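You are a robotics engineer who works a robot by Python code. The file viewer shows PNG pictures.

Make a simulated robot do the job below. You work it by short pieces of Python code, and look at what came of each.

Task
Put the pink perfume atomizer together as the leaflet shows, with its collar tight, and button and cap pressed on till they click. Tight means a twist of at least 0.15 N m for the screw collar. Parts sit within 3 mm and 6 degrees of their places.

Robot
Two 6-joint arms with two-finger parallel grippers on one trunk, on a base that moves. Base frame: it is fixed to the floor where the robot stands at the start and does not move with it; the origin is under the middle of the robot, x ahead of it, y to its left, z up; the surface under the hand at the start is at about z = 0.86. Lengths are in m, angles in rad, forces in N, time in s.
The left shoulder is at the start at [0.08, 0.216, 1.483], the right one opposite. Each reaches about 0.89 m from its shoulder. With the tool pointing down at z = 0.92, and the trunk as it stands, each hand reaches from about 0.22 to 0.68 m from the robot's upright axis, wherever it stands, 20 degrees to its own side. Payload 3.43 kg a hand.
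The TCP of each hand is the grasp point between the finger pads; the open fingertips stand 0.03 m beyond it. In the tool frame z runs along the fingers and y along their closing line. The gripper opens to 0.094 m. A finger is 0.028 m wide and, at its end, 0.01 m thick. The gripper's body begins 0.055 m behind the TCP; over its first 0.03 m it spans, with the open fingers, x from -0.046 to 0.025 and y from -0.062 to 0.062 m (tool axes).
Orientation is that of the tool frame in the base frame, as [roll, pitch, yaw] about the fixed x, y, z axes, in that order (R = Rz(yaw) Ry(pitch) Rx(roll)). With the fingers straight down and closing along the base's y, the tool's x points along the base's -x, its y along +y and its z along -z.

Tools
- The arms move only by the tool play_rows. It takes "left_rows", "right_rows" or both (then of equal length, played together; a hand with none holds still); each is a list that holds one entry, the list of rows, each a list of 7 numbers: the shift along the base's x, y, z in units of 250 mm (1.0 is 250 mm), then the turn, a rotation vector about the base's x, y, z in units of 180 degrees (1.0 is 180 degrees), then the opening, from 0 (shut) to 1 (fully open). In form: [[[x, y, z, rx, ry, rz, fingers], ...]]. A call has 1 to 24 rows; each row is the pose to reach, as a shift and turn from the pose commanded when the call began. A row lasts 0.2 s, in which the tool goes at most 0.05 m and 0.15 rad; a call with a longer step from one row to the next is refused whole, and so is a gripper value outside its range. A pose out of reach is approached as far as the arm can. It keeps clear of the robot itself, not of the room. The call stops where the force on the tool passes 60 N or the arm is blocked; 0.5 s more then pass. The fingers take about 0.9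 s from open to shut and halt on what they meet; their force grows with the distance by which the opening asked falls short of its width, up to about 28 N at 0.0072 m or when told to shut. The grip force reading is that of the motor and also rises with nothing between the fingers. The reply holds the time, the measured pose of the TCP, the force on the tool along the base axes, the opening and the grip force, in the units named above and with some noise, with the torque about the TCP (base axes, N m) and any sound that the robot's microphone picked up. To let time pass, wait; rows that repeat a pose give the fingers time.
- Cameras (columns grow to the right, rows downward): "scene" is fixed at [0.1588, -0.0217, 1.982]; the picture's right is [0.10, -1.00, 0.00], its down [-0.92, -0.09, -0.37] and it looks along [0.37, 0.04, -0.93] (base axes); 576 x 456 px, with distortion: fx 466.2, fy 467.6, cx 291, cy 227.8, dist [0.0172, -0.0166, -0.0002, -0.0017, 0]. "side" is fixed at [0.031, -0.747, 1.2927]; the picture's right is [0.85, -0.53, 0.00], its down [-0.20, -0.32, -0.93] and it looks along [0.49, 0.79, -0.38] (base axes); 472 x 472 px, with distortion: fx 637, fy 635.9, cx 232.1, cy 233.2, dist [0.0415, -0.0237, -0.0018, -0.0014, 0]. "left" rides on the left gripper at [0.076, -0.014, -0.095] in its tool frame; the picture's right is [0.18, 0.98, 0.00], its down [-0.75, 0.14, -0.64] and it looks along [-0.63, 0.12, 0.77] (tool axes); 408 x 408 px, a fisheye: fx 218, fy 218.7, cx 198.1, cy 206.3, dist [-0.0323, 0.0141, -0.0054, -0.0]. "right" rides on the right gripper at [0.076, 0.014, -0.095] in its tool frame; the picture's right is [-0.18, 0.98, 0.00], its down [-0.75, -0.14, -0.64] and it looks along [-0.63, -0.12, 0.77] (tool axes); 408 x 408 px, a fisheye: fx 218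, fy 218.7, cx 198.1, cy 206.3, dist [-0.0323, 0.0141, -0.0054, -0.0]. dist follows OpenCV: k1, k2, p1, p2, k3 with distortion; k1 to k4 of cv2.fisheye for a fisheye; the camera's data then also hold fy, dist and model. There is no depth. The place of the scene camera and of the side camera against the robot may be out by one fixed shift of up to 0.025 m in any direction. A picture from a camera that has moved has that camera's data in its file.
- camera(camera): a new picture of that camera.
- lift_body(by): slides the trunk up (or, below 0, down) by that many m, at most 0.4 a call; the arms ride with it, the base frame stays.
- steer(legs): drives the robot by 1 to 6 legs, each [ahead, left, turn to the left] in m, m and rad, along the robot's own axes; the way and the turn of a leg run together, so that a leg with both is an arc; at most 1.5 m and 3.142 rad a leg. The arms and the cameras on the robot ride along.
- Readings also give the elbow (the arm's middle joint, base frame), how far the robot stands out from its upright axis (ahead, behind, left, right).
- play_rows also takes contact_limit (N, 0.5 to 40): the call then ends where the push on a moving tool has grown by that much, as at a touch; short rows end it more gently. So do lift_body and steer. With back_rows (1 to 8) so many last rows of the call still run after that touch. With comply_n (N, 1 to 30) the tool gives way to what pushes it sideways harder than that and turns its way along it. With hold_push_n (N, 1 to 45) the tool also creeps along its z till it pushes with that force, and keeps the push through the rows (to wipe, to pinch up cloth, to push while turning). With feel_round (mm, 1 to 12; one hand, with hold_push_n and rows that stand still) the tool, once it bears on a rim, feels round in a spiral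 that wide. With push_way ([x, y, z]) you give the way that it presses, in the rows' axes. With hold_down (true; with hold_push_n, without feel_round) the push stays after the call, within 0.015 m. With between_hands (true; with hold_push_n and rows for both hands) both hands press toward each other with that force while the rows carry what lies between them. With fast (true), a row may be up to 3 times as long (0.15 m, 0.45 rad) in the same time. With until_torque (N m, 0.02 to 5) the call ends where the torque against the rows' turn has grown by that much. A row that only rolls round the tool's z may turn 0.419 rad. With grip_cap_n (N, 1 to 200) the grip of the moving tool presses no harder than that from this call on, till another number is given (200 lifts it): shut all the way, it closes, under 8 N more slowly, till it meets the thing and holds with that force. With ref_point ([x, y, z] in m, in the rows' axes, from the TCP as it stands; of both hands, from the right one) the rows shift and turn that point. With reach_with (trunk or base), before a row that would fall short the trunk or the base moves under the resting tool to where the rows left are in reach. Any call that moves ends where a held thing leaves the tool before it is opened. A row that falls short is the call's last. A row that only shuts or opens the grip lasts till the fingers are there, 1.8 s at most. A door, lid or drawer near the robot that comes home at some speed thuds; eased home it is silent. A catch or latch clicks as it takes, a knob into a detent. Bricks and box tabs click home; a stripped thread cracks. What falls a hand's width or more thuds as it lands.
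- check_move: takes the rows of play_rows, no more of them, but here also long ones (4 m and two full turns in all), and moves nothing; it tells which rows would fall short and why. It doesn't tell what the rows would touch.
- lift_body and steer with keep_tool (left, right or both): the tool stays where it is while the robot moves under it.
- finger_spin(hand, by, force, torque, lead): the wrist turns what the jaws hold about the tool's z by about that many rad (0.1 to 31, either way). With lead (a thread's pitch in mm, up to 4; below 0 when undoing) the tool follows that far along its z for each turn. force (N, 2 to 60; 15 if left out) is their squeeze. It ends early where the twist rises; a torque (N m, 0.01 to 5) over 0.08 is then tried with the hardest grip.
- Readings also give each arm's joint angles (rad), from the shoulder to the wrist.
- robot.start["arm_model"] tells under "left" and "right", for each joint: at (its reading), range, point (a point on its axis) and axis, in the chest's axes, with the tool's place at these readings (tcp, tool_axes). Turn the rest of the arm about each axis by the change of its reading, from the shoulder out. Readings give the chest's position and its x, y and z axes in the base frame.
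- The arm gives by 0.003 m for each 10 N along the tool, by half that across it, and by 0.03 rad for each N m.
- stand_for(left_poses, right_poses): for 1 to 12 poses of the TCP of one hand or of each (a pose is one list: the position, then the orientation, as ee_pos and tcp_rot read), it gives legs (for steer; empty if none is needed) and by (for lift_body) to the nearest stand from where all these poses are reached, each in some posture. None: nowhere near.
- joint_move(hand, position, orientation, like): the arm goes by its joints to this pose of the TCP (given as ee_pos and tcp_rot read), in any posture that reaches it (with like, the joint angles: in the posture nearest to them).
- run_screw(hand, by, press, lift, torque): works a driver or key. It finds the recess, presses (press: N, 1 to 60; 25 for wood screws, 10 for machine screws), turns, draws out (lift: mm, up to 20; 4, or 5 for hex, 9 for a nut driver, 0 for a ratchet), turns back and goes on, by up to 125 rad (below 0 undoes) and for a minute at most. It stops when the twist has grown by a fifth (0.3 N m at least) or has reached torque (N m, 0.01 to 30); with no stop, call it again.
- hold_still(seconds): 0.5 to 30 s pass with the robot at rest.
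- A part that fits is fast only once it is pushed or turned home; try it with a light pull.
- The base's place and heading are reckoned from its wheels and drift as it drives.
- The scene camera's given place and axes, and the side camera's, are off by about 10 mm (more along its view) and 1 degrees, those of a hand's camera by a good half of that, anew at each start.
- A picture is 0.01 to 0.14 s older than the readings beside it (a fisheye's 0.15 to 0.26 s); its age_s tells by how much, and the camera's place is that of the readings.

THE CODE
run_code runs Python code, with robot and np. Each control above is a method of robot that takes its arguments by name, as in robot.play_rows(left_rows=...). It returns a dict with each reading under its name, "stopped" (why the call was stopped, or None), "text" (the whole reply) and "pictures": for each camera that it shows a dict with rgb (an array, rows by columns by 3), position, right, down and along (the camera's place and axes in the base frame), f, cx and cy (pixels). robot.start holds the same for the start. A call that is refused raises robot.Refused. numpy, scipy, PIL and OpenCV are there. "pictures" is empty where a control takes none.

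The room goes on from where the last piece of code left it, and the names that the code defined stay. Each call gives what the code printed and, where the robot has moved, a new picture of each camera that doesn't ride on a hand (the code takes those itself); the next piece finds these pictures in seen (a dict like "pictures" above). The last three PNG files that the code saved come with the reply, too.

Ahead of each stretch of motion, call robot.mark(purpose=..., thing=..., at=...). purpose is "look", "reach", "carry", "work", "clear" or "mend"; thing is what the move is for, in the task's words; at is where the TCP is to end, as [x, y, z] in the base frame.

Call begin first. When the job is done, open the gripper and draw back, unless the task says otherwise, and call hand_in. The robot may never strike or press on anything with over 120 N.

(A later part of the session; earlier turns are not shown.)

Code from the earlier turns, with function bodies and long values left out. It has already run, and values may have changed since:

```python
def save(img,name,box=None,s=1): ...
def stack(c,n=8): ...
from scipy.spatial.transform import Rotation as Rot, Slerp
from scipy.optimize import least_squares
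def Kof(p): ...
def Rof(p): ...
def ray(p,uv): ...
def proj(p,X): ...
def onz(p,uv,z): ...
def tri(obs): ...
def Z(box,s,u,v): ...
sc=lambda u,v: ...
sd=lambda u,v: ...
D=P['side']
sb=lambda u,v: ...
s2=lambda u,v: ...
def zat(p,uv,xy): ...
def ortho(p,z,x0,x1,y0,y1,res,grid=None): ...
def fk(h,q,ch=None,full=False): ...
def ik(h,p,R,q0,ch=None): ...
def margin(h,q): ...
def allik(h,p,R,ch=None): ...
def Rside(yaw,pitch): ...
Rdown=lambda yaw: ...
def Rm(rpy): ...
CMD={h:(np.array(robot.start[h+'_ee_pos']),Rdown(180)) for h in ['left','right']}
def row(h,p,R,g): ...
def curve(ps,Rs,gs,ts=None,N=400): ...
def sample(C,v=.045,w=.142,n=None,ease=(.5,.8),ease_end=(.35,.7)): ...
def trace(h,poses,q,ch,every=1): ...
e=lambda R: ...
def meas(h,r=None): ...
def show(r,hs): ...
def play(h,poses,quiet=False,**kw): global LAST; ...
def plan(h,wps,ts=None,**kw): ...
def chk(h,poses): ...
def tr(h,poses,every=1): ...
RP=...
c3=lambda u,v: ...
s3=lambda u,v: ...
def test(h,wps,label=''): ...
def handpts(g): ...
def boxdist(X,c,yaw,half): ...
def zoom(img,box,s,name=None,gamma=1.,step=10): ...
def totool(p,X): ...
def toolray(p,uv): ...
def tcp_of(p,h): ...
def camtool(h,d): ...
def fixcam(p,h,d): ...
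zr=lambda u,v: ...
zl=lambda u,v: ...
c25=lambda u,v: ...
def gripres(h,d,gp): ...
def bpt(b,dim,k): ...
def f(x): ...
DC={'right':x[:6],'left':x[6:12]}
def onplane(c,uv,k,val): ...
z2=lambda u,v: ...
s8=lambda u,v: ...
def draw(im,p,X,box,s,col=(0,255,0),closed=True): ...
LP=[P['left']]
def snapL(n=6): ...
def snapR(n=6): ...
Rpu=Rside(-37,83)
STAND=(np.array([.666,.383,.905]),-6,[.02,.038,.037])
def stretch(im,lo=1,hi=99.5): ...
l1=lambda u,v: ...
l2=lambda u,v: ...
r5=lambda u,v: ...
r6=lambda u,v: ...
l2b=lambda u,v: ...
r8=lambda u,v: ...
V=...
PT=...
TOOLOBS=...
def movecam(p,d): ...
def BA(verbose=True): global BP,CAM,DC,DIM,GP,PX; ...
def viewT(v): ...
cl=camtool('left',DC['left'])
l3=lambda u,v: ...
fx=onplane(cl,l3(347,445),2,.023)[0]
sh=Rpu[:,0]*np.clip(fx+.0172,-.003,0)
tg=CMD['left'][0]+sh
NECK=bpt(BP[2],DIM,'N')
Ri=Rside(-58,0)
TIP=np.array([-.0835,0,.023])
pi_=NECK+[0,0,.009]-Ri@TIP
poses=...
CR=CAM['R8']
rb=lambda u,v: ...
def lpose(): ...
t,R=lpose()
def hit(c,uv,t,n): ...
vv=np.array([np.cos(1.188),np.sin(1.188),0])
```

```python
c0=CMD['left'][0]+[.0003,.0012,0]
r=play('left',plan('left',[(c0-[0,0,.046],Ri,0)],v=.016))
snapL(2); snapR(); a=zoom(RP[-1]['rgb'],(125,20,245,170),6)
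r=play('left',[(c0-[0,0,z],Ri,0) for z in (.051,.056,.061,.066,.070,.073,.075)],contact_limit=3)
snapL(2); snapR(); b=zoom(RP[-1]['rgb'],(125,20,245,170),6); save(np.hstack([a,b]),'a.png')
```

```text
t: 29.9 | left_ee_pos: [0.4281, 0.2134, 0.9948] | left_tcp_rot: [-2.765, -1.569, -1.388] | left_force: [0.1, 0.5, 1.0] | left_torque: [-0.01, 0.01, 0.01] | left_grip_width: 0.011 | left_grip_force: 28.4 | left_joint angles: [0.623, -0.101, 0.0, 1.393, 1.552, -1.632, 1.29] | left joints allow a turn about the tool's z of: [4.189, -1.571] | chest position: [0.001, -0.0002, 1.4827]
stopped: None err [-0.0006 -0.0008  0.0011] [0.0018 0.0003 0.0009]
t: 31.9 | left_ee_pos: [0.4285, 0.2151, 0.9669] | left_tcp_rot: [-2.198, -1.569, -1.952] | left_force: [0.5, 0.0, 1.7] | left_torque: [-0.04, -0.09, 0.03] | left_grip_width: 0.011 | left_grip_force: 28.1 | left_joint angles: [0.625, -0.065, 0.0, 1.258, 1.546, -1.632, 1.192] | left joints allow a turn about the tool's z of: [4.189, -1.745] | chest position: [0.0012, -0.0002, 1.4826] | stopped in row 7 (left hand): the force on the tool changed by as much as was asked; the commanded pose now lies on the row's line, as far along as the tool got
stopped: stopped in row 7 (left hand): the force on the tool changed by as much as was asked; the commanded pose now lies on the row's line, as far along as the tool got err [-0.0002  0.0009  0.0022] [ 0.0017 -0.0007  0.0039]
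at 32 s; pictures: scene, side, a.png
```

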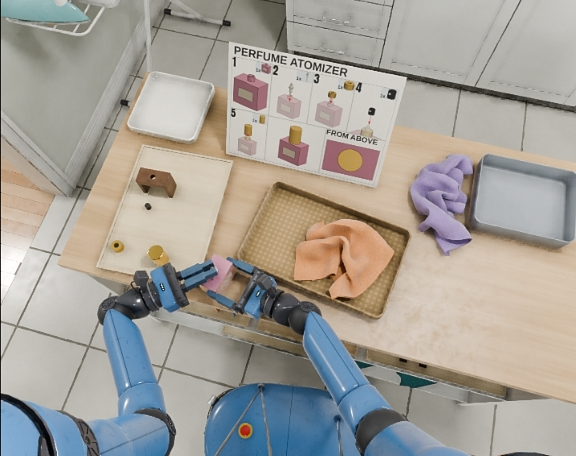

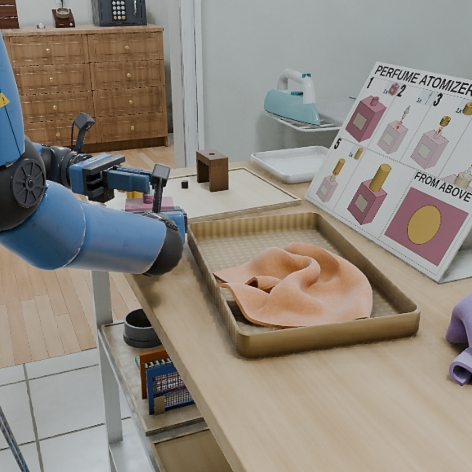

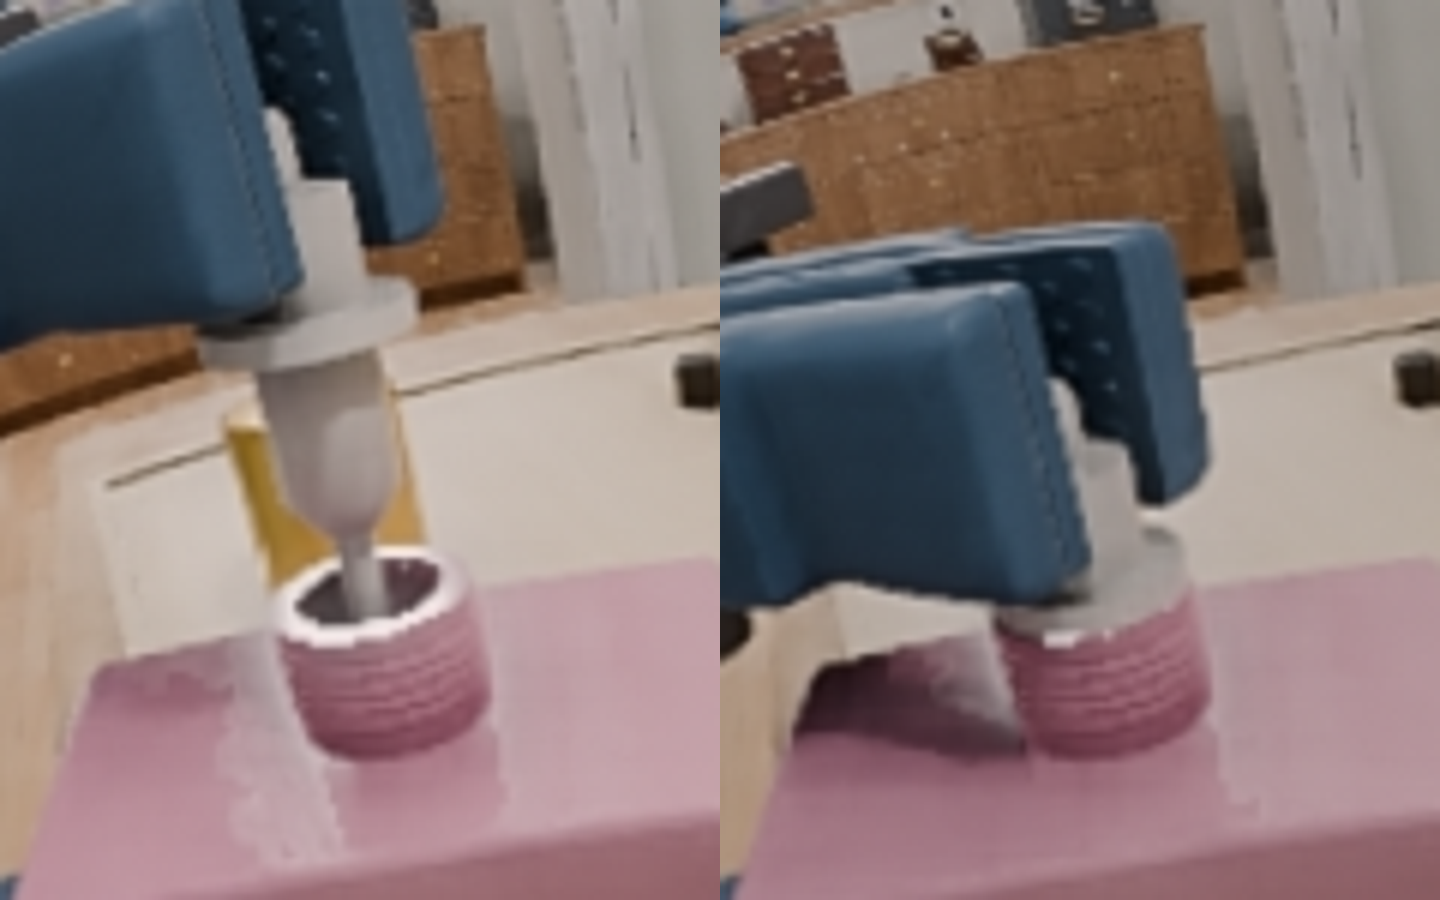

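```python
CMD['left']=(np.r_[c0[:2],(meas('left')[0][2]+tcp_of(LP[-1],'left')[0][2])/2],Ri); c=CMD['left'][0]
Rc=Rdown(-22); COL=PX['collar']; print(COL)
p1=[(c,Ri,.3),(c+[-.003,.005,.008],Ri,.33),(c+[-.007,.014,.024],Ri,.36)]
poses=sample(curve([p1[-1][0],[.445,.31,1.005],[.49,.43,.985],[COL[0],COL[1],.945]],[Ri,Rside(-48,32),Rside(-28,78),Rc],[.36,.45,.55,.55]),ease=(.7,))
tr('left',p1+poses,2)
if chk('left',p1+poses):
    robot.mark(purpose='clear',thing='pump',at=list(p1[-1][0])); play('left',p1,True)
    robot.mark(purpose='reach',thing='collar',at=[COL[0],COL[1],.903]); play('left',poses)
    snapL(); snapR(); save(LP[-1]['rgb'],'a.png',None,3); zoom(RP[-1]['rgb'],(135,60,235,160),10,'b.png'); zoom(LP[-1]['rgb'],(140,110,260,230),9,'c.png')
```

```text
[0.4998 0.4609 0.8851]
0 [0.429 0.214 0.966] low 0.92 [ 0.63 -0.06  0.    1.25  1.55 -1.63  1.19] m 0.37 e 0.0
2 [0.422 0.228 0.99 ] low 0.944 [ 0.68 -0.09  0.    1.36  1.54 -1.68  1.27] m 0.32 e 0.0
4 [0.43  0.259 0.999] low 0.965 [ 0.73 -0.1   0.    1.55  1.34 -1.65  1.44] m 0.36 e 0.0
6 [0.441 0.296 1.005] low 0.978 [ 0.74 -0.08  0.    1.7   1.1  -1.63  1.6 ] m 0.38 e 0.0
8 [0.453 0.334 1.004] low 0.973 [ 0.71 -0.02  0.    1.77  0.86 -1.64  1.78] m 0.37 e 0.0
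10 [0.468 0.373 1.   ] low 0.966 [ 0.67  0.07  0.    1.75  0.6  -1.67  1.93] m 0.34 e 0.0
12 [0.483 0.41  0.992] low 0.958 [ 0.61  0.18  0.    1.67  0.35 -1.71  2.06] m 0.3 e 0.0
14 [0.495 0.444 0.973] low 0.942 [ 0.55  0.29  0.    1.49  0.11 -1.71  2.16] m 0.29 e 0.0
16 [0.5   0.461 0.945] low 0.915 [ 0.53  0.37  0.    1.29 -0.   -1.66  2.23] m 0.35 e 0.0
17 rows: every row is in reach
t: 36.5 | left_ee_pos: [0.4985, 0.4611, 0.9457] | left_tcp_rot: [-3.141, 0.001, -0.384] | left_force: [0.8, -0.3, -0.5] | left_torque: [0.01, -0.02, 0.0] | left_grip_width: 0.0508 | left_grip_force: 0.0 | left_joint angles: [0.531, 0.368, 0.0, 1.299, 0.0, -1.667, 2.227] | left joints allow a turn about the tool's z of: [5.236, -0.698] | chest position: [0.0015, -0.0001, 1.4827]
stopped: None err [-0.0013  0.0002  0.0007] [ 0.0009  0.0007 -0.    ]
at 37 s; pictures: scene, side, a.png, b.png, c.png
```

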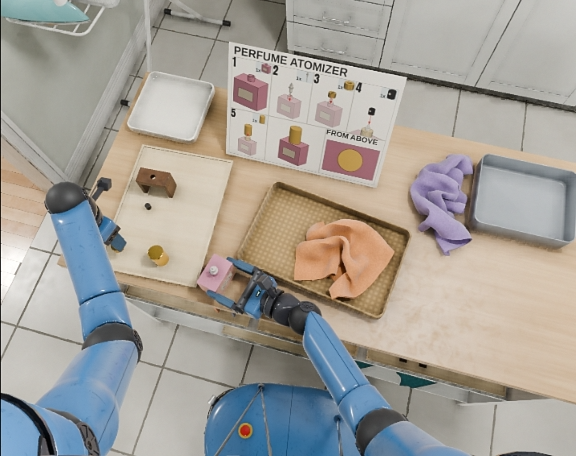

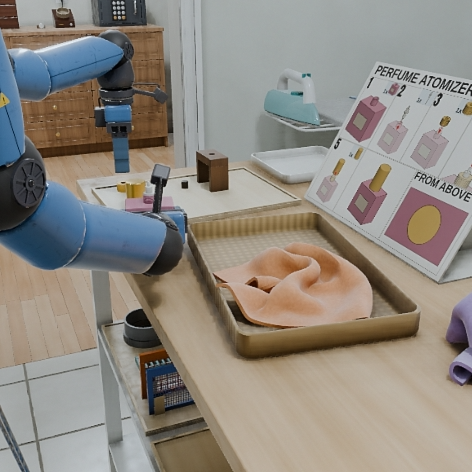

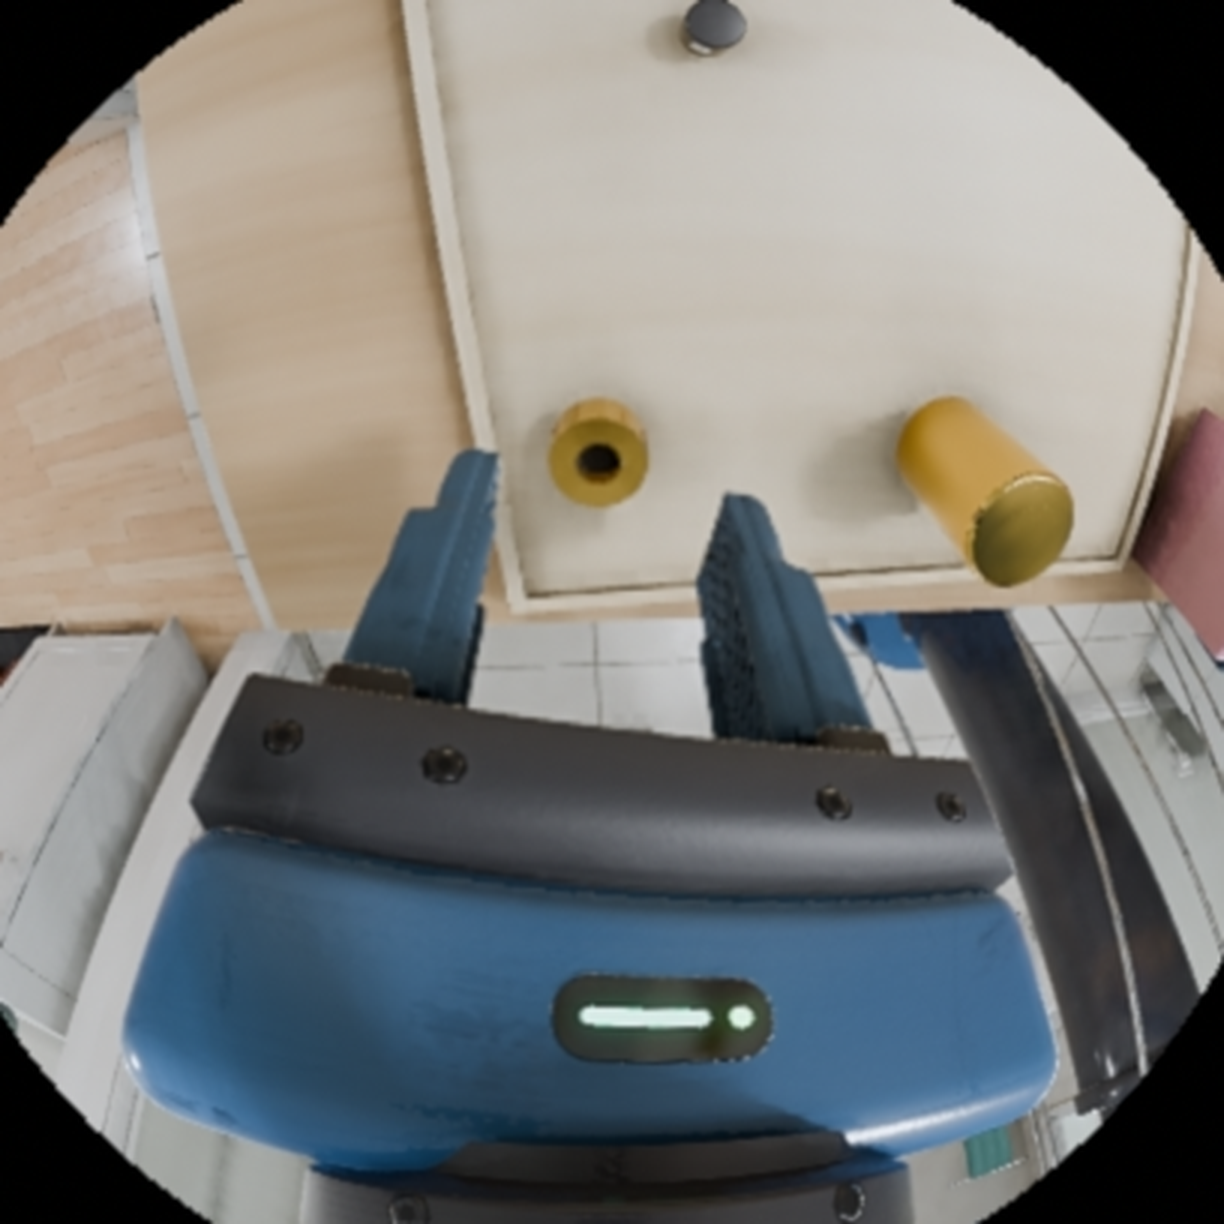

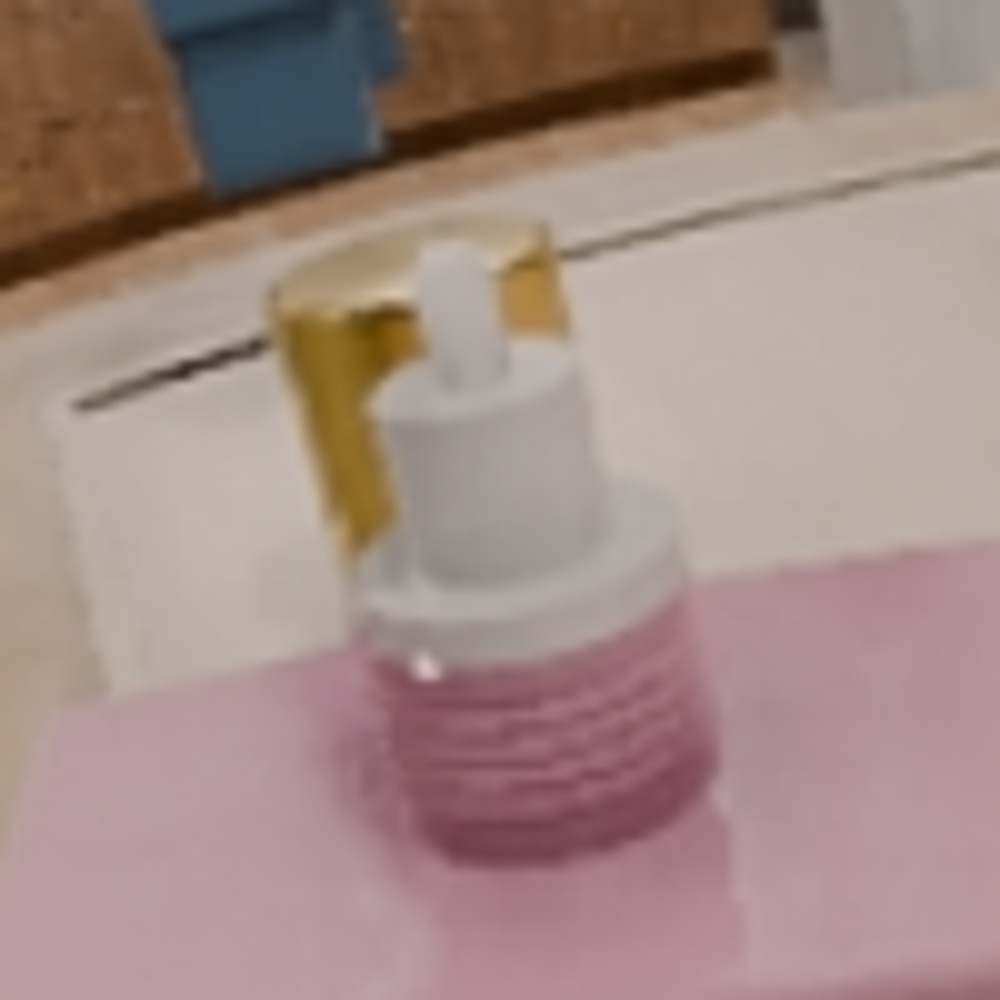

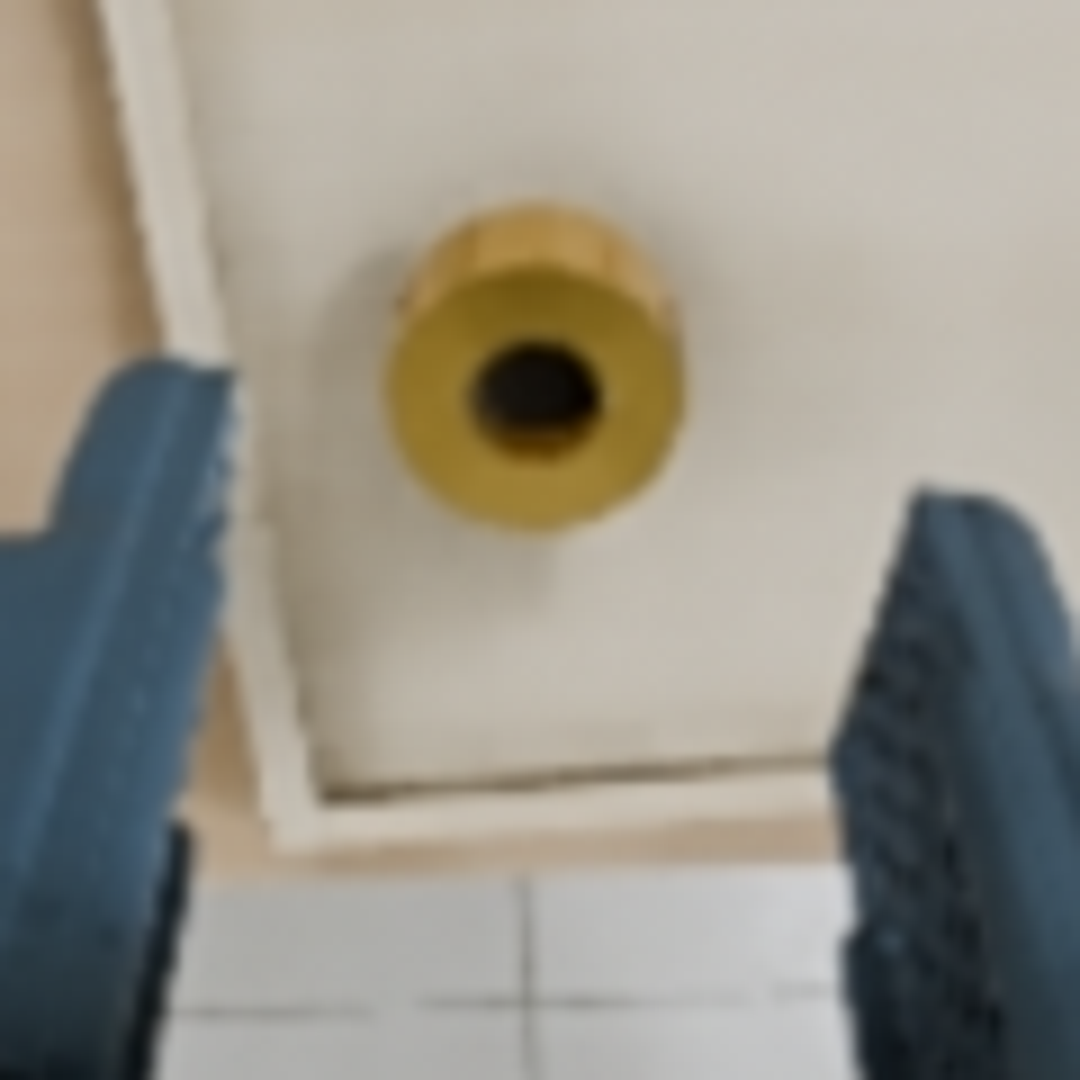

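```python
RPUMP=RP[-1]
l9=lambda u,v:Z((140,110),9,u,v)
V['L3']=('left',LP[-1]); PT['collar']['L3']=l9(537,399); PT['cap']['L3']=c3(1023,530); PT['btn']['L3']=c3(717,21); PT['tFL']['L3']=l9(275,853)
del PT['tFL']['L0']
TOOLOBS+=[('left',[1,-1,.0508],l9(238,370)),('left',[1,1,.0508],l9(917,485)),('left',[-1,1,.0508],l9(826,762))]
BA()
t,R=viewT('L3'); print(t,lpose()[0],CMD['left'][0])
X=onz(CAM['L3'],l9(537,399),PX['collar'][2]); print('collar in tool',(X-t)@R)
print('dia',np.linalg.norm(onz(CAM['L3'],l9(386,390),X[2])-onz(CAM['L3'],l9(688,390),X[2])),np.linalg.norm(onz(CAM['L3'],l9(470,398),X[2])-onz(CAM['L3'],l9(605,398),X[2])))
r10=lambda u,v:Z((135,60),10,u,v)
for nm,u in [('stemtop',(452,245)),('headtop',(472,381)),('flangetop',(518,550))]: print(nm,hit(CAM['R8'],r10(*u),bpt(BP[2],DIM,'N'),vv)-bpt(BP[2],DIM,'N'))
```

```text
L0 rms 0.60 [('collar', array([-0.8,  0. ])), ('tip', array([0.8, 0.4]))] [ 0.0004 -0.0001  0.0004 -0.0008 -0.0016  0.0012]
L1 rms 0.94 [('sFR', array([0.1, 4.2])), ('flange', array([0.1, 0.9]))] [-0.0003 -0.0002  0.0001  0.0001  0.0005 -0.0053]
L2 rms 0.60 [('flange', array([-2.3, -0.5]))] [-0.      0.0004  0.0008 -0.0012  0.0015 -0.0013]
R5 rms 0.19 [] [-0.0001 -0.0002 -0.0002 -0.0008  0.0001 -0.0004]
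R6 rms 0.24 [] [ 0.0002  0.0004 -0.      0.      0.0008  0.0001]
R8 rms 0.24 [] [ 0.0014 -0.0009 -0.0001  0.0002 -0.0018 -0.0019]
S rms 0.34 [] [-0. -0. -0.  0. -0. -0.]
D rms 0.27 [] [ 0. -0. -0.  0. -0.  0.]
L3 rms 0.12 [] [-0.0004 -0.0006  0.     -0.0012  0.0006  0.0013]
bottle R0 rms 0.55
bottle R1 rms 0.33
bottle R2 rms 0.49
bottle R8 rms 0.39
bottle L2 rms 0.47
bottle S rms 0.26
bottle D rms 0.48
{'left': array([ 0.0035, -0.0017, -0.0115,  0.0054,  0.01  ,  0.0068]), 'right': array([-0.0022, -0.0005, -0.0028, -0.0034,  0.0013, -0.004 ]), 'scene': array([-0.0064,  0.0028,  0.001 ,  0.0078,  0.0045, -0.0021]), 'side': array([-0.0008,  0.0017, -0.0026,  0.0007,  0.0053,  0.0038])}
gp [ 0.0139  0.0488  0.0245 -0.0655  0.0222  0.0405] dim [0.0783 0.0508 0.0702 0.0146] bottle [0.4405 0.1935 0.8624 1.1889] neck [0.4405 0.1935 0.9472]
hole [0.6717 0.3892 0.9386]
sFL [0.6561 0.4302 0.9381]
sFR [0.6511 0.3565 0.9372]
sBR [0.6868 0.3474 0.9386]
sBL [0.6951 0.4213 0.9423]
sbr [0.6873 0.3475 0.8693]
sfr [0.6487 0.3519 0.8692]
collar [0.4998 0.4611 0.8855]
cap [0.4801 0.346  0.9209]
btn [0.6154 0.4086 0.8839]
tip [0.5809 0.3439 0.8708]
stem [0.6496 0.2913 0.8812]
flange [0.6346 0.3054 0.8786]
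tFL [0.4433 0.5039 0.8731]
tBR [0.7719 0.2072 0.8728]
[0.4982 0.4603 0.9455] [0.4986 0.4611 0.9456] [0.4998 0.4609 0.945 ]
collar in tool [ 0.0013 -0.0014  0.06  ]
dia 0.028220049933577664 0.012624242536676452
stemtop [ 0.0008 -0.0003  0.0223]
headtop [ 0.0002 -0.0001  0.0138]
flangetop [ 0.0004 -0.0002  0.0025]
at 37 s; pictures: none, as the robot has not moved
```

```python
_ls=least_squares
def least_squares(f,x0,**kw):
    if kw.get('loss'):
        k2={k:v for k,v in kw.items() if k not in('loss','f_scale')}; x0=_ls(f,x0,**k2).x
    return _ls(f,x0,**kw)
BA(False); t,R=viewT('L3'); X=onz(CAM['L3'],l9(537,399),PX['collar'][2]); print((X-t)@R,PX['collar'],bpt(BP[2],DIM,'N'),DC['left'])
tg=lpose()[0]+(X-t)+[0,0,.0185]; print(tg)
play('left',plan('left',[(tg+[0,0,.02],Rc,.46),(tg,Rc,.42)],v=.018,ease_end=(.25,.6))); snapL()
cl=camtool('left',DC['left'])
def circ(c,r,R=np.eye(3),n=48):
    a=np.linspace(0,2*np.pi,n,endpoint=False); return np.array(c)+np.c_[r*np.cos(a),r*np.sin(a),0*a]@R.T
im=zoom(LP[-1]['rgb'],(160,135,250,215),13).copy()
for r_ in(.0141,.0063): draw(im,cl,circ([0,0,.0185],r_),(160,135),13)
save(im,'a.png')
```

```text
[ 0.0008 -0.0013  0.0609] [0.4993 0.4619 0.8845] [0.4404 0.1942 0.9467] [ 0.0031 -0.0019 -0.0107  0.0044  0.01    0.0057]
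[0.4997 0.4619 0.9031]
t: 38.1 | left_ee_pos: [0.5009, 0.4614, 0.9038] | left_tcp_rot: [-3.141, 0.001, -0.384] | left_force: [0.2, -0.4, 0.2] | left_torque: [-0.03, 0.01, -0.01] | left_grip_width: 0.0389 | left_grip_force: 0.1 | left_joint angles: [0.529, 0.387, 0.0, 1.136, 0.0, -1.524, 2.229] | left joints allow a turn about the tool's z of: [5.236, -0.698] | chest position: [0.0015, -0.0001, 1.4827]
stopped: None err [ 0.0012 -0.0005  0.0007] [ 0.0009  0.0007 -0.    ]
at 38 s; pictures: scene, side, a.png
```

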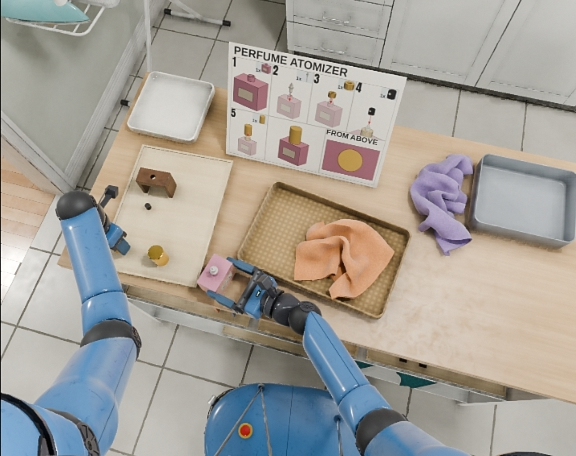

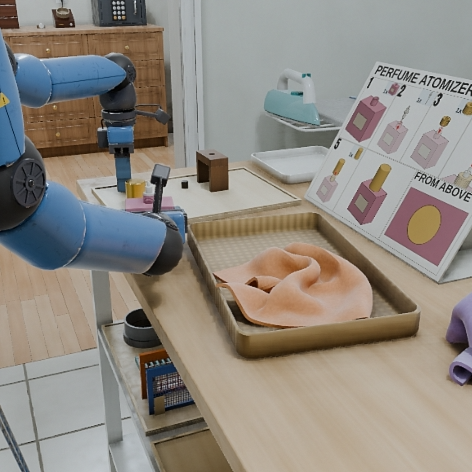

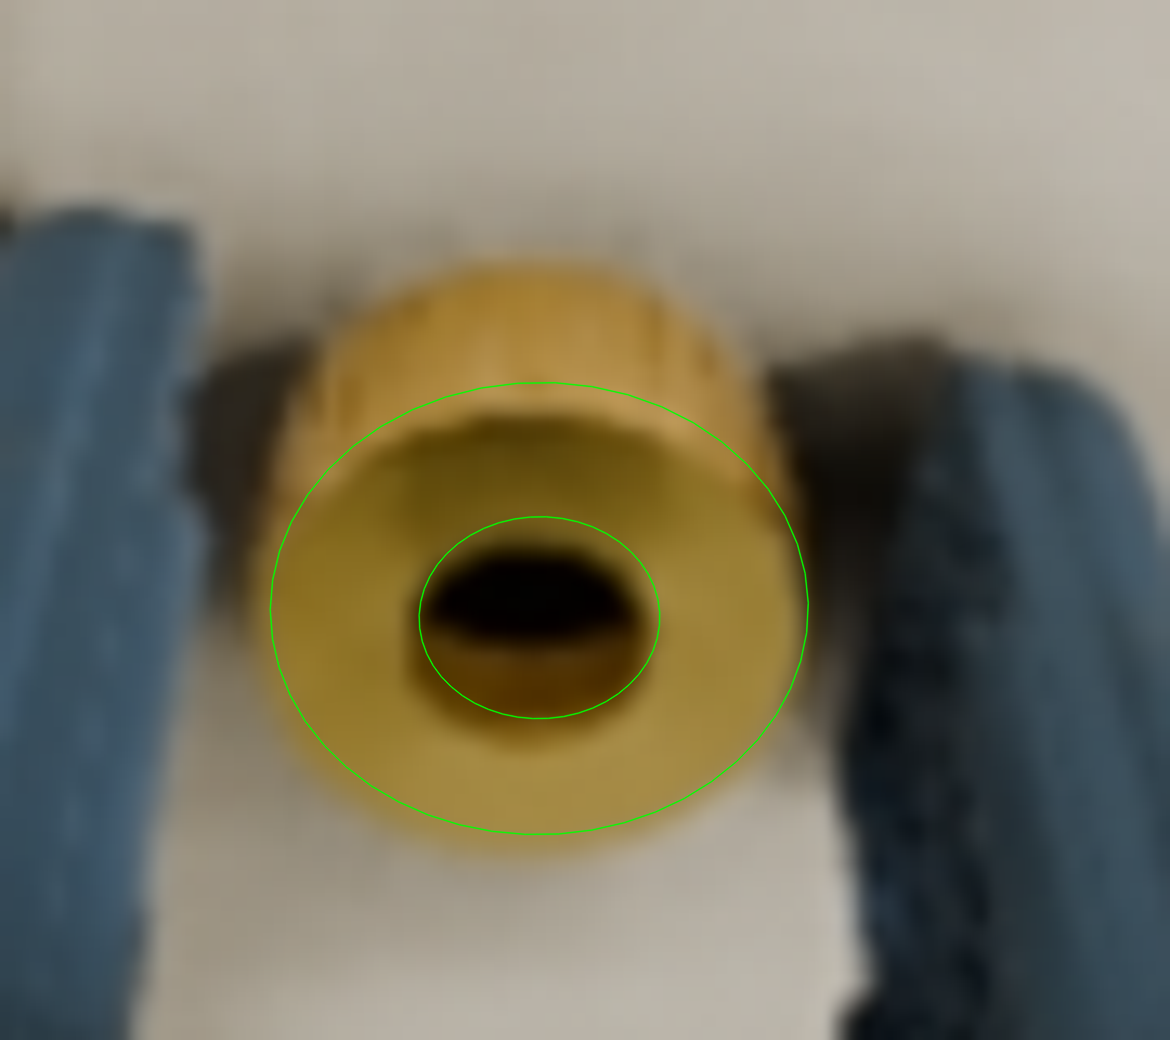

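```python
D5=stack('side',8)
print(tcp_of(LP[-1],'left')[0],meas('left')[0],CMD['left'][0])
print(onplane(cl,Z((160,135),13,527,645),2,.019))
a=zoom(D['rgb'],(108,165,138,200),20); b=zoom(D5['rgb'],(108,165,138,200),20)
save(np.hstack([a,b]),'a.png')
```

```text
[0.5006 0.4621 0.9025] [0.5009 0.4614 0.9038] [0.4997 0.4619 0.9031]
[-0.002  -0.0003  0.019 ]
at 38 s; pictures: a.png
```

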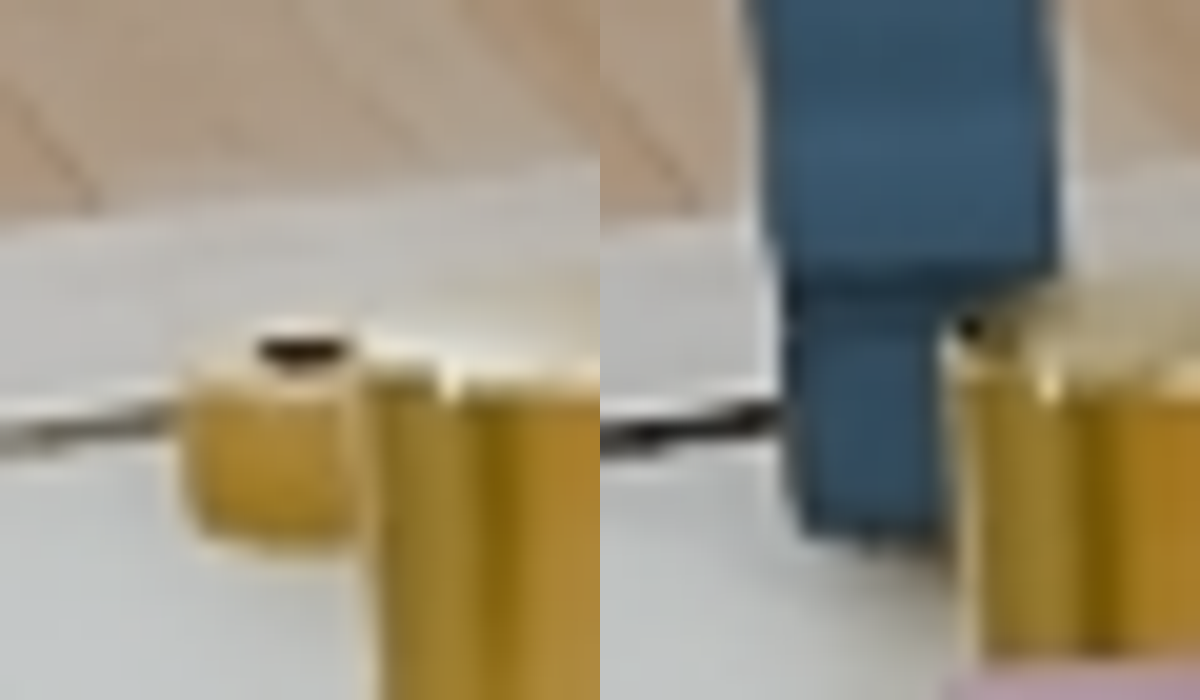

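```python
tg=CMD['left'][0]-.0018*Rc[:,0]
play('left',[(tg,Rc,.37),(tg,Rc,0)]); snapL()
im=zoom(LP[-1]['rgb'],(160,135,250,215),13).copy()
for r_ in(.0141,.0063): draw(im,cl,circ([0,0,.0187],r_),(160,135),13)
save(im,'a.png'); print(tcp_of(LP[-1],'left')[0])
print('cam top',hit(CAM['D'],Z((100,130),7,420,240),CAM['R8']['position']+.012*vv,vv))
```

```text
t: 38.8 | left_ee_pos: [0.4994, 0.4636, 0.9038] | left_tcp_rot: [-3.141, 0.001, -0.384] | left_force: [0.9, 0.8, 1.3] | left_torque: [-0.03, 0.0, 0.0] | left_grip_width: 0.0271 | left_grip_force: 27.7 | left_joint angles: [0.532, 0.386, 0.0, 1.14, 0.0, -1.525, 2.225] | left joints allow a turn about the tool's z of: [5.236, -0.698] | chest position: [0.0014, -0.0002, 1.4827]
stopped: None err [0.0013 0.001  0.0007] [ 0.0009  0.0007 -0.    ]
[0.4986 0.4617 0.9026]
cam top [0.4154 0.0899 1.0276]
at 39 s; pictures: scene, side, a.png
```

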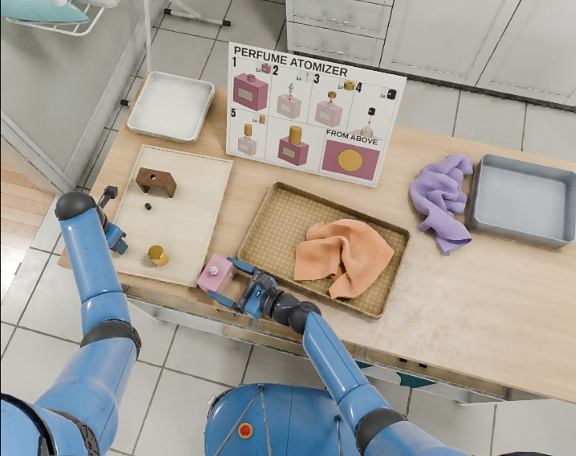

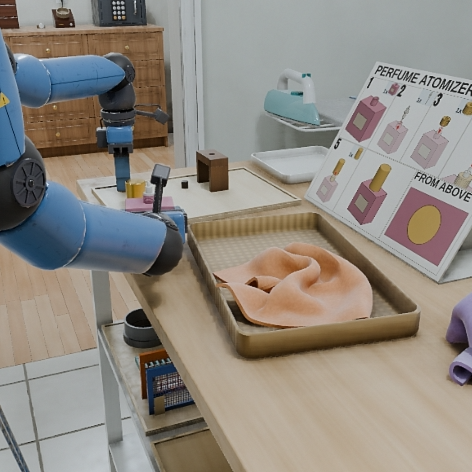

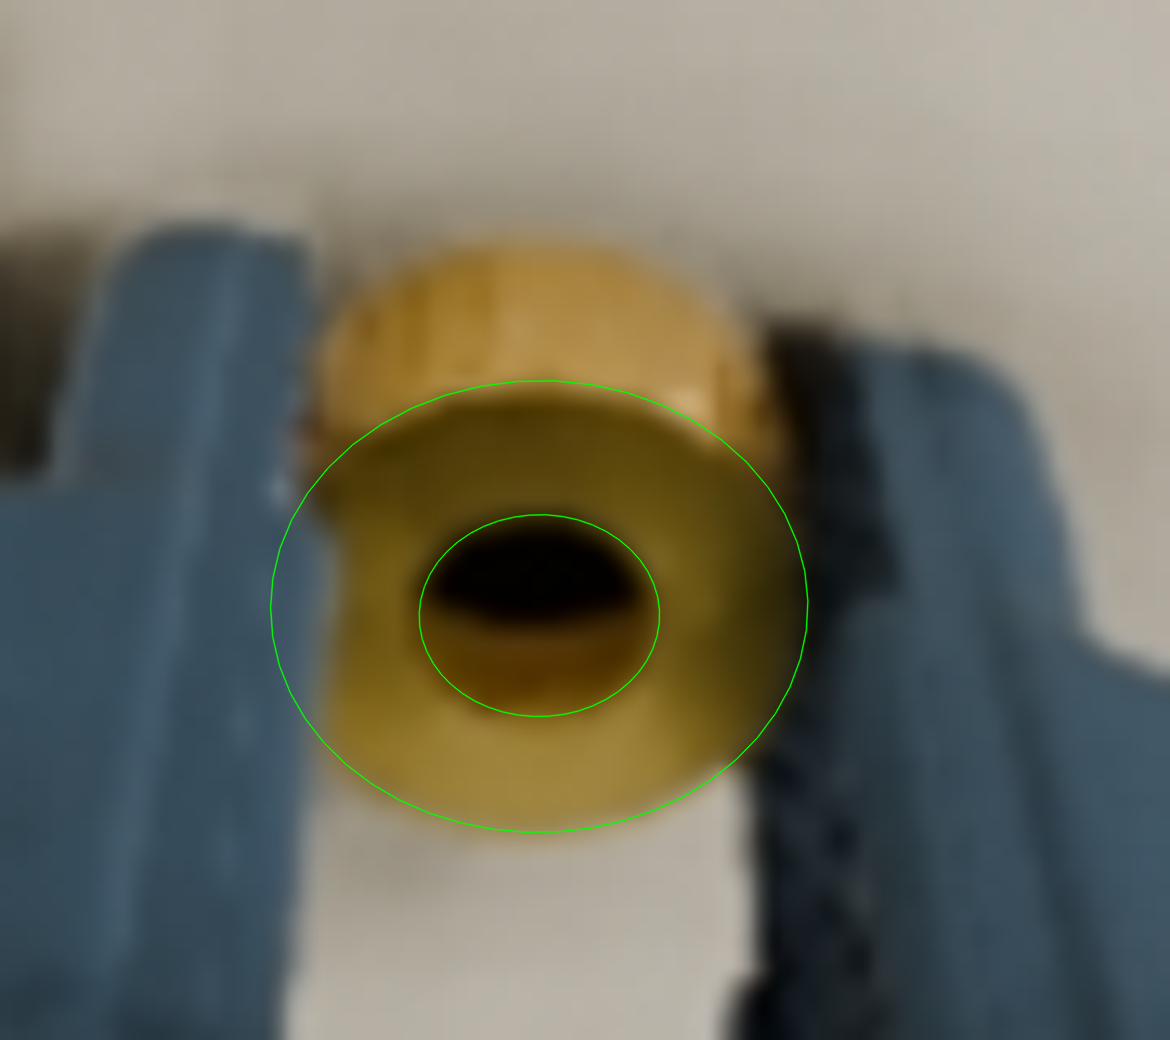

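```python
NECK=bpt(BP[2],DIM,'N'); CR=CAM['R8']
pc=np.array([NECK[0],NECK[1],1.009])
poses=plan('left',[([.496,.445,.955],Rc,0),([.478,.35,1.0],Rc,0),([.45,.235,1.012],Rc,0),(pc,Rc,0)],v=.042,ease=(.35,.7),ease_end=(.2,.5,.8))
if chk('left',poses):
    robot.mark(purpose='carry',thing='collar',at=[pc[0],pc[1],.97])
    play('left',poses); snapL(); snapR()
    t,R=lpose(); print(t,NECK)
    a=zoom(LP[-1]['rgb'],(150,95,250,215),8).copy(); c=fixcam(LP[-1],'left',DC['left'])
    draw(a,c,np.array([bpt(BP[2],DIM,k) for k in('FL','FR','BR','BL')]),(150,95),8); draw(a,c,circ(NECK-[0,0,.0146],.0101),(150,95),8)
    b=zoom(RP[-1]['rgb'],(130,35,220,155),8).copy(); draw(b,CR,circ(t+R@[0,0,.0347],.0138),(130,35),8)
    save(np.hstack([a,b]),'a.png'); save(LP[-1]['rgb'],'b.png',None,3)
```

```text
11 rows: every row is in reach
t: 41.3 | left_ee_pos: [0.4426, 0.1932, 1.0094] | left_tcp_rot: [-3.141, 0.003, -0.384] | left_force: [0.0, 0.7, 0.1] | left_torque: [0.03, 0.02, -0.01] | left_grip_width: 0.0271 | left_grip_force: 28.3 | left_joint angles: [-0.061, 0.052, 0.0, 1.929, -0.002, -1.981, 2.817] | left joints allow a turn about the tool's z of: [5.76, -0.175] | chest position: [0.0015, -0.0001, 1.4827]
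stopped: None err [ 0.0022 -0.001   0.0004] [ 0.0017  0.0026 -0.    ]
[0.4416 0.1936 1.0093] [0.4404 0.1942 0.9467]
at 41 s; pictures: scene, side, a.png, b.png
```

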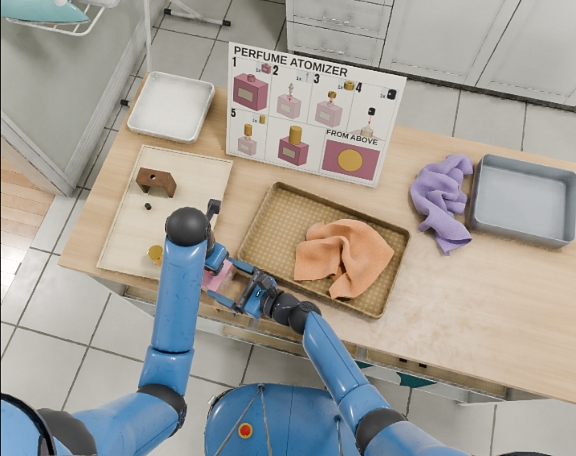

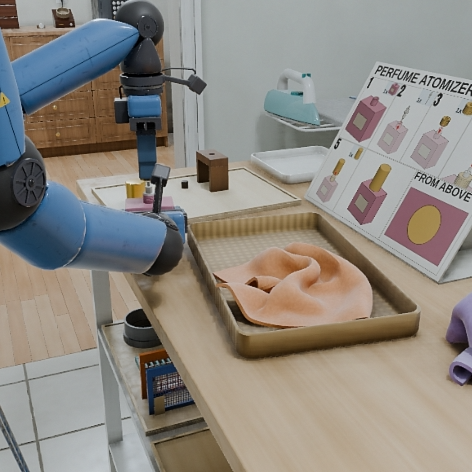

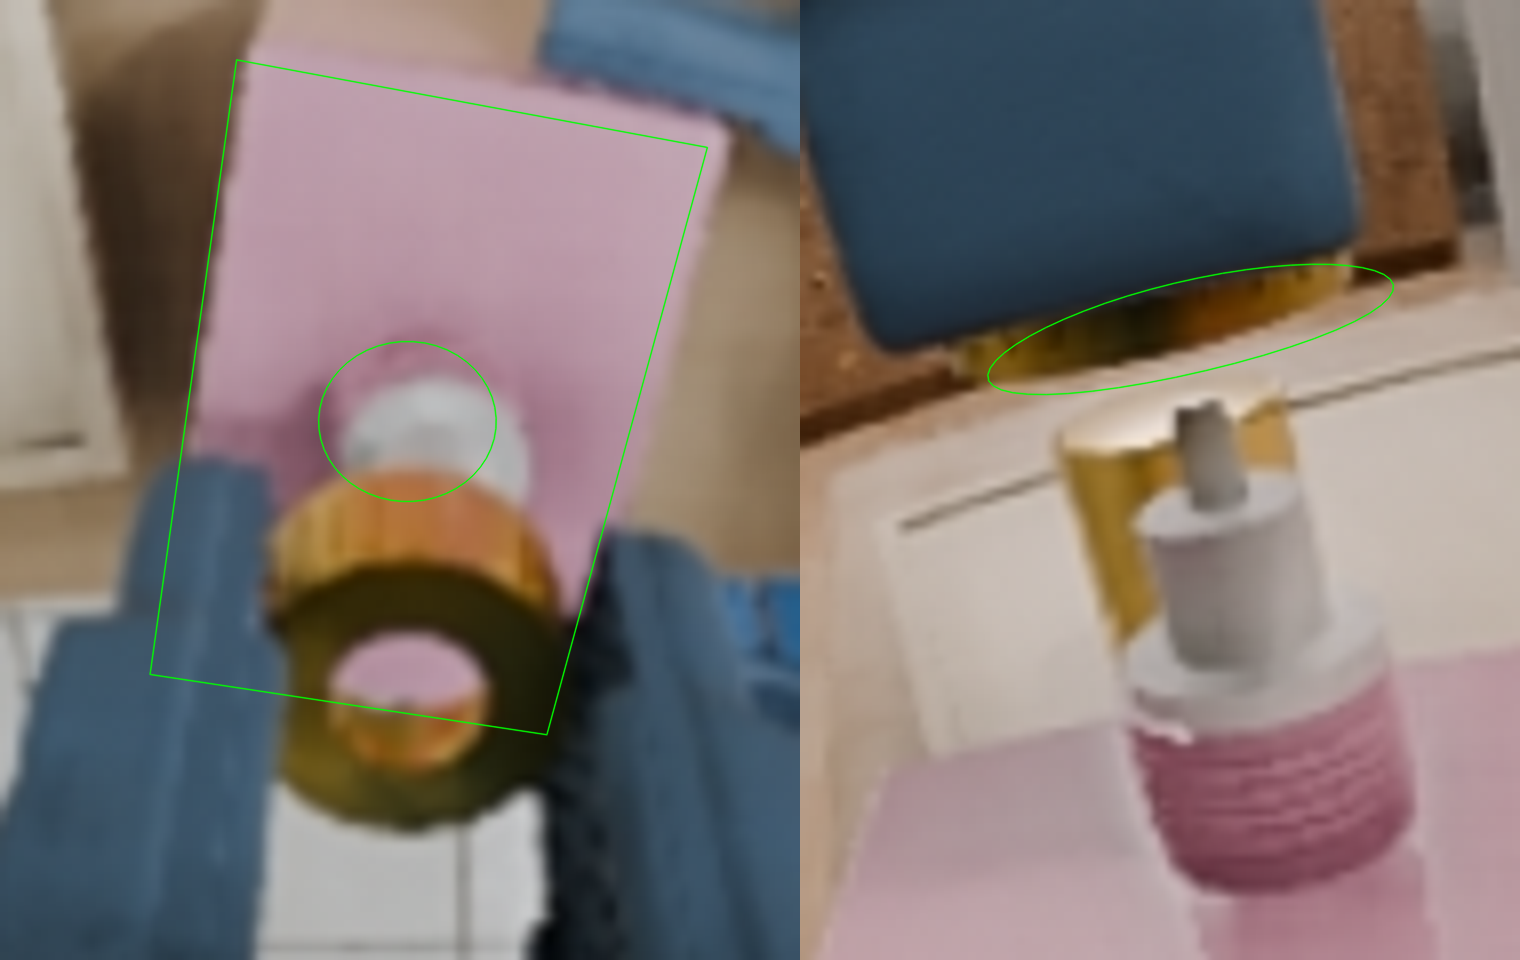

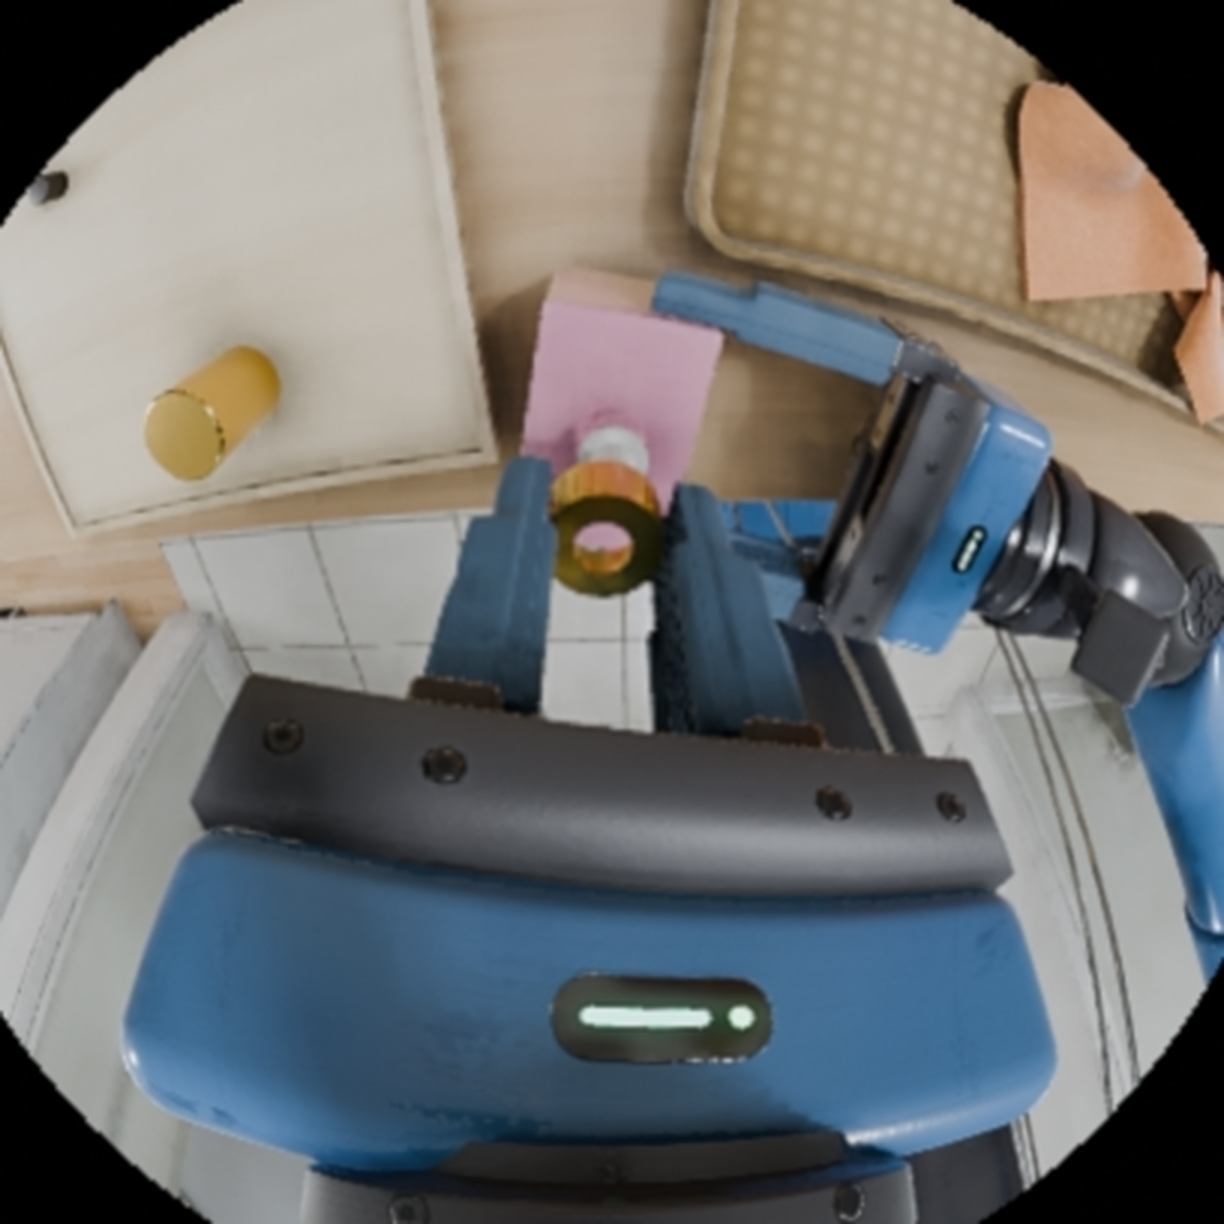

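```python
la=lambda u,v:Z((150,95),8,u,v); ra=lambda u,v:Z((130,35),8,u-800,v)
uu=np.array([vv[1],-vv[0],0])
Xc=(hit(CR,ra(950,368),NECK,vv)+hit(CR,ra(1351,275),NECK,vv))/2; print('collar vs neck along u',(Xc-NECK)@uu,Xc[2]-NECK[2])
Xf=(hit(CR,ra(866,318),NECK-.021*vv,vv)+hit(CR,ra(1360,212),NECK-.021*vv,vv))/2; print('finger vs neck along u',(Xf-NECK)@uu,Xf[2]-NECK[2])
for nm,a_,b_ in [('head',(1137,525),(1297,487)),('stem',(1173,412),(1225,403)),('neck',(1150,800),(1408,760))]: print(nm,((hit(CR,ra(*a_),NECK,vv)+hit(CR,ra(*b_),NECK,vv))/2-NECK)@uu)
t,R=lpose(); h=t[2]-NECK[2]
print('flange in tool',onplane(cl,la(435,462),2,h-.0025))
A_=onplane(cl,la(250,43),2,h+.0146);B_=onplane(cl,la(731,128),2,h+.0146); print(A_,B_,(A_+B_)/2-[DIM[0]/2,0,0],np.linalg.norm(A_-B_))
print('sides',onplane(cl,la(200,400),2,h+.0146),onplane(cl,la(640,470),2,h+.0146))
print('collar in tool',onplane(cl,la(410,701),2,.0187), R[:,2])
```

```text
collar vs neck along u -0.001335013176408128 0.028794919587559198
finger vs neck along u -6.016024026058123e-05 0.0377851599818958
head 0.00016324611978002246
stem 0.0006089888153657781
neck -0.00020182976754162647
flange in tool [0.0033 0.0023 0.0601]
[ 0.0409 -0.0241  0.0772] [0.0416 0.0275 0.0772] [0.0022 0.0017 0.0772] 0.05159237936721943
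sides [-0.0013 -0.0236  0.0772] [-0.0008  0.0277  0.0772]
collar in tool [-0.0001 -0.0001  0.0187] [-0.0023  0.0024 -1.    ]
at 41 s; pictures: none, as the robot has not moved
```

```python
c0=CMD['left'][0]+.0014*Rc[:,0]+.002*Rc[:,1]
play('left',[(c0-[0,0,z],Rc,0) for z in(.003,.011,.018,.0215)]); snapL(); snapR()
def both(zb,rb_,zn,rn,name='a.png',lbox=(160,115,245,215),rbox=(135,55,220,155)):
    a=zoom(LP[-1]['rgb'],lbox,9,gamma=.8).copy(); t,R=lpose(); h=t[2]-NECK[2]
    Rb=R.T@Rot.from_euler('z',BP[2][3]).as_matrix()
    draw(a,cl,np.array([Rb@[i*DIM[1]/2,j*DIM[0]/2,-h-.0146] for i,j in((1,1),(1,-1),(-1,-1),(-1,1))]),lbox,9)
    b=zoom(RP[-1]['rgb'],rbox,9,gamma=.8).copy(); draw(b,CR,circ(NECK+[0,0,h-zb],rb_),rbox,9)
    save(np.hstack([a,b]),name); print(t-NECK)
both(.0338,.0138,0,0)
```

```text
t: 42.6 | left_ee_pos: [0.4406, 0.1928, 0.9877] | left_tcp_rot: [-3.141, 0.001, -0.384] | left_force: [0.1, 0.2, 0.7] | left_torque: [0.02, -0.02, 0.01] | left_grip_width: 0.0271 | left_grip_force: 28.1 | left_joint angles: [-0.065, 0.035, 0.0, 1.88, 0.0, -1.915, 2.822] | left joints allow a turn about the tool's z of: [5.76, -0.175] | chest position: [0.0015, -0.0001, 1.4827]
stopped: None err [-0.0003  0.0009  0.0002] [ 0.0009  0.0007 -0.    ]
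[ 0.0009 -0.0012  0.0406]
at 43 s; pictures: scene, side, a.png
```

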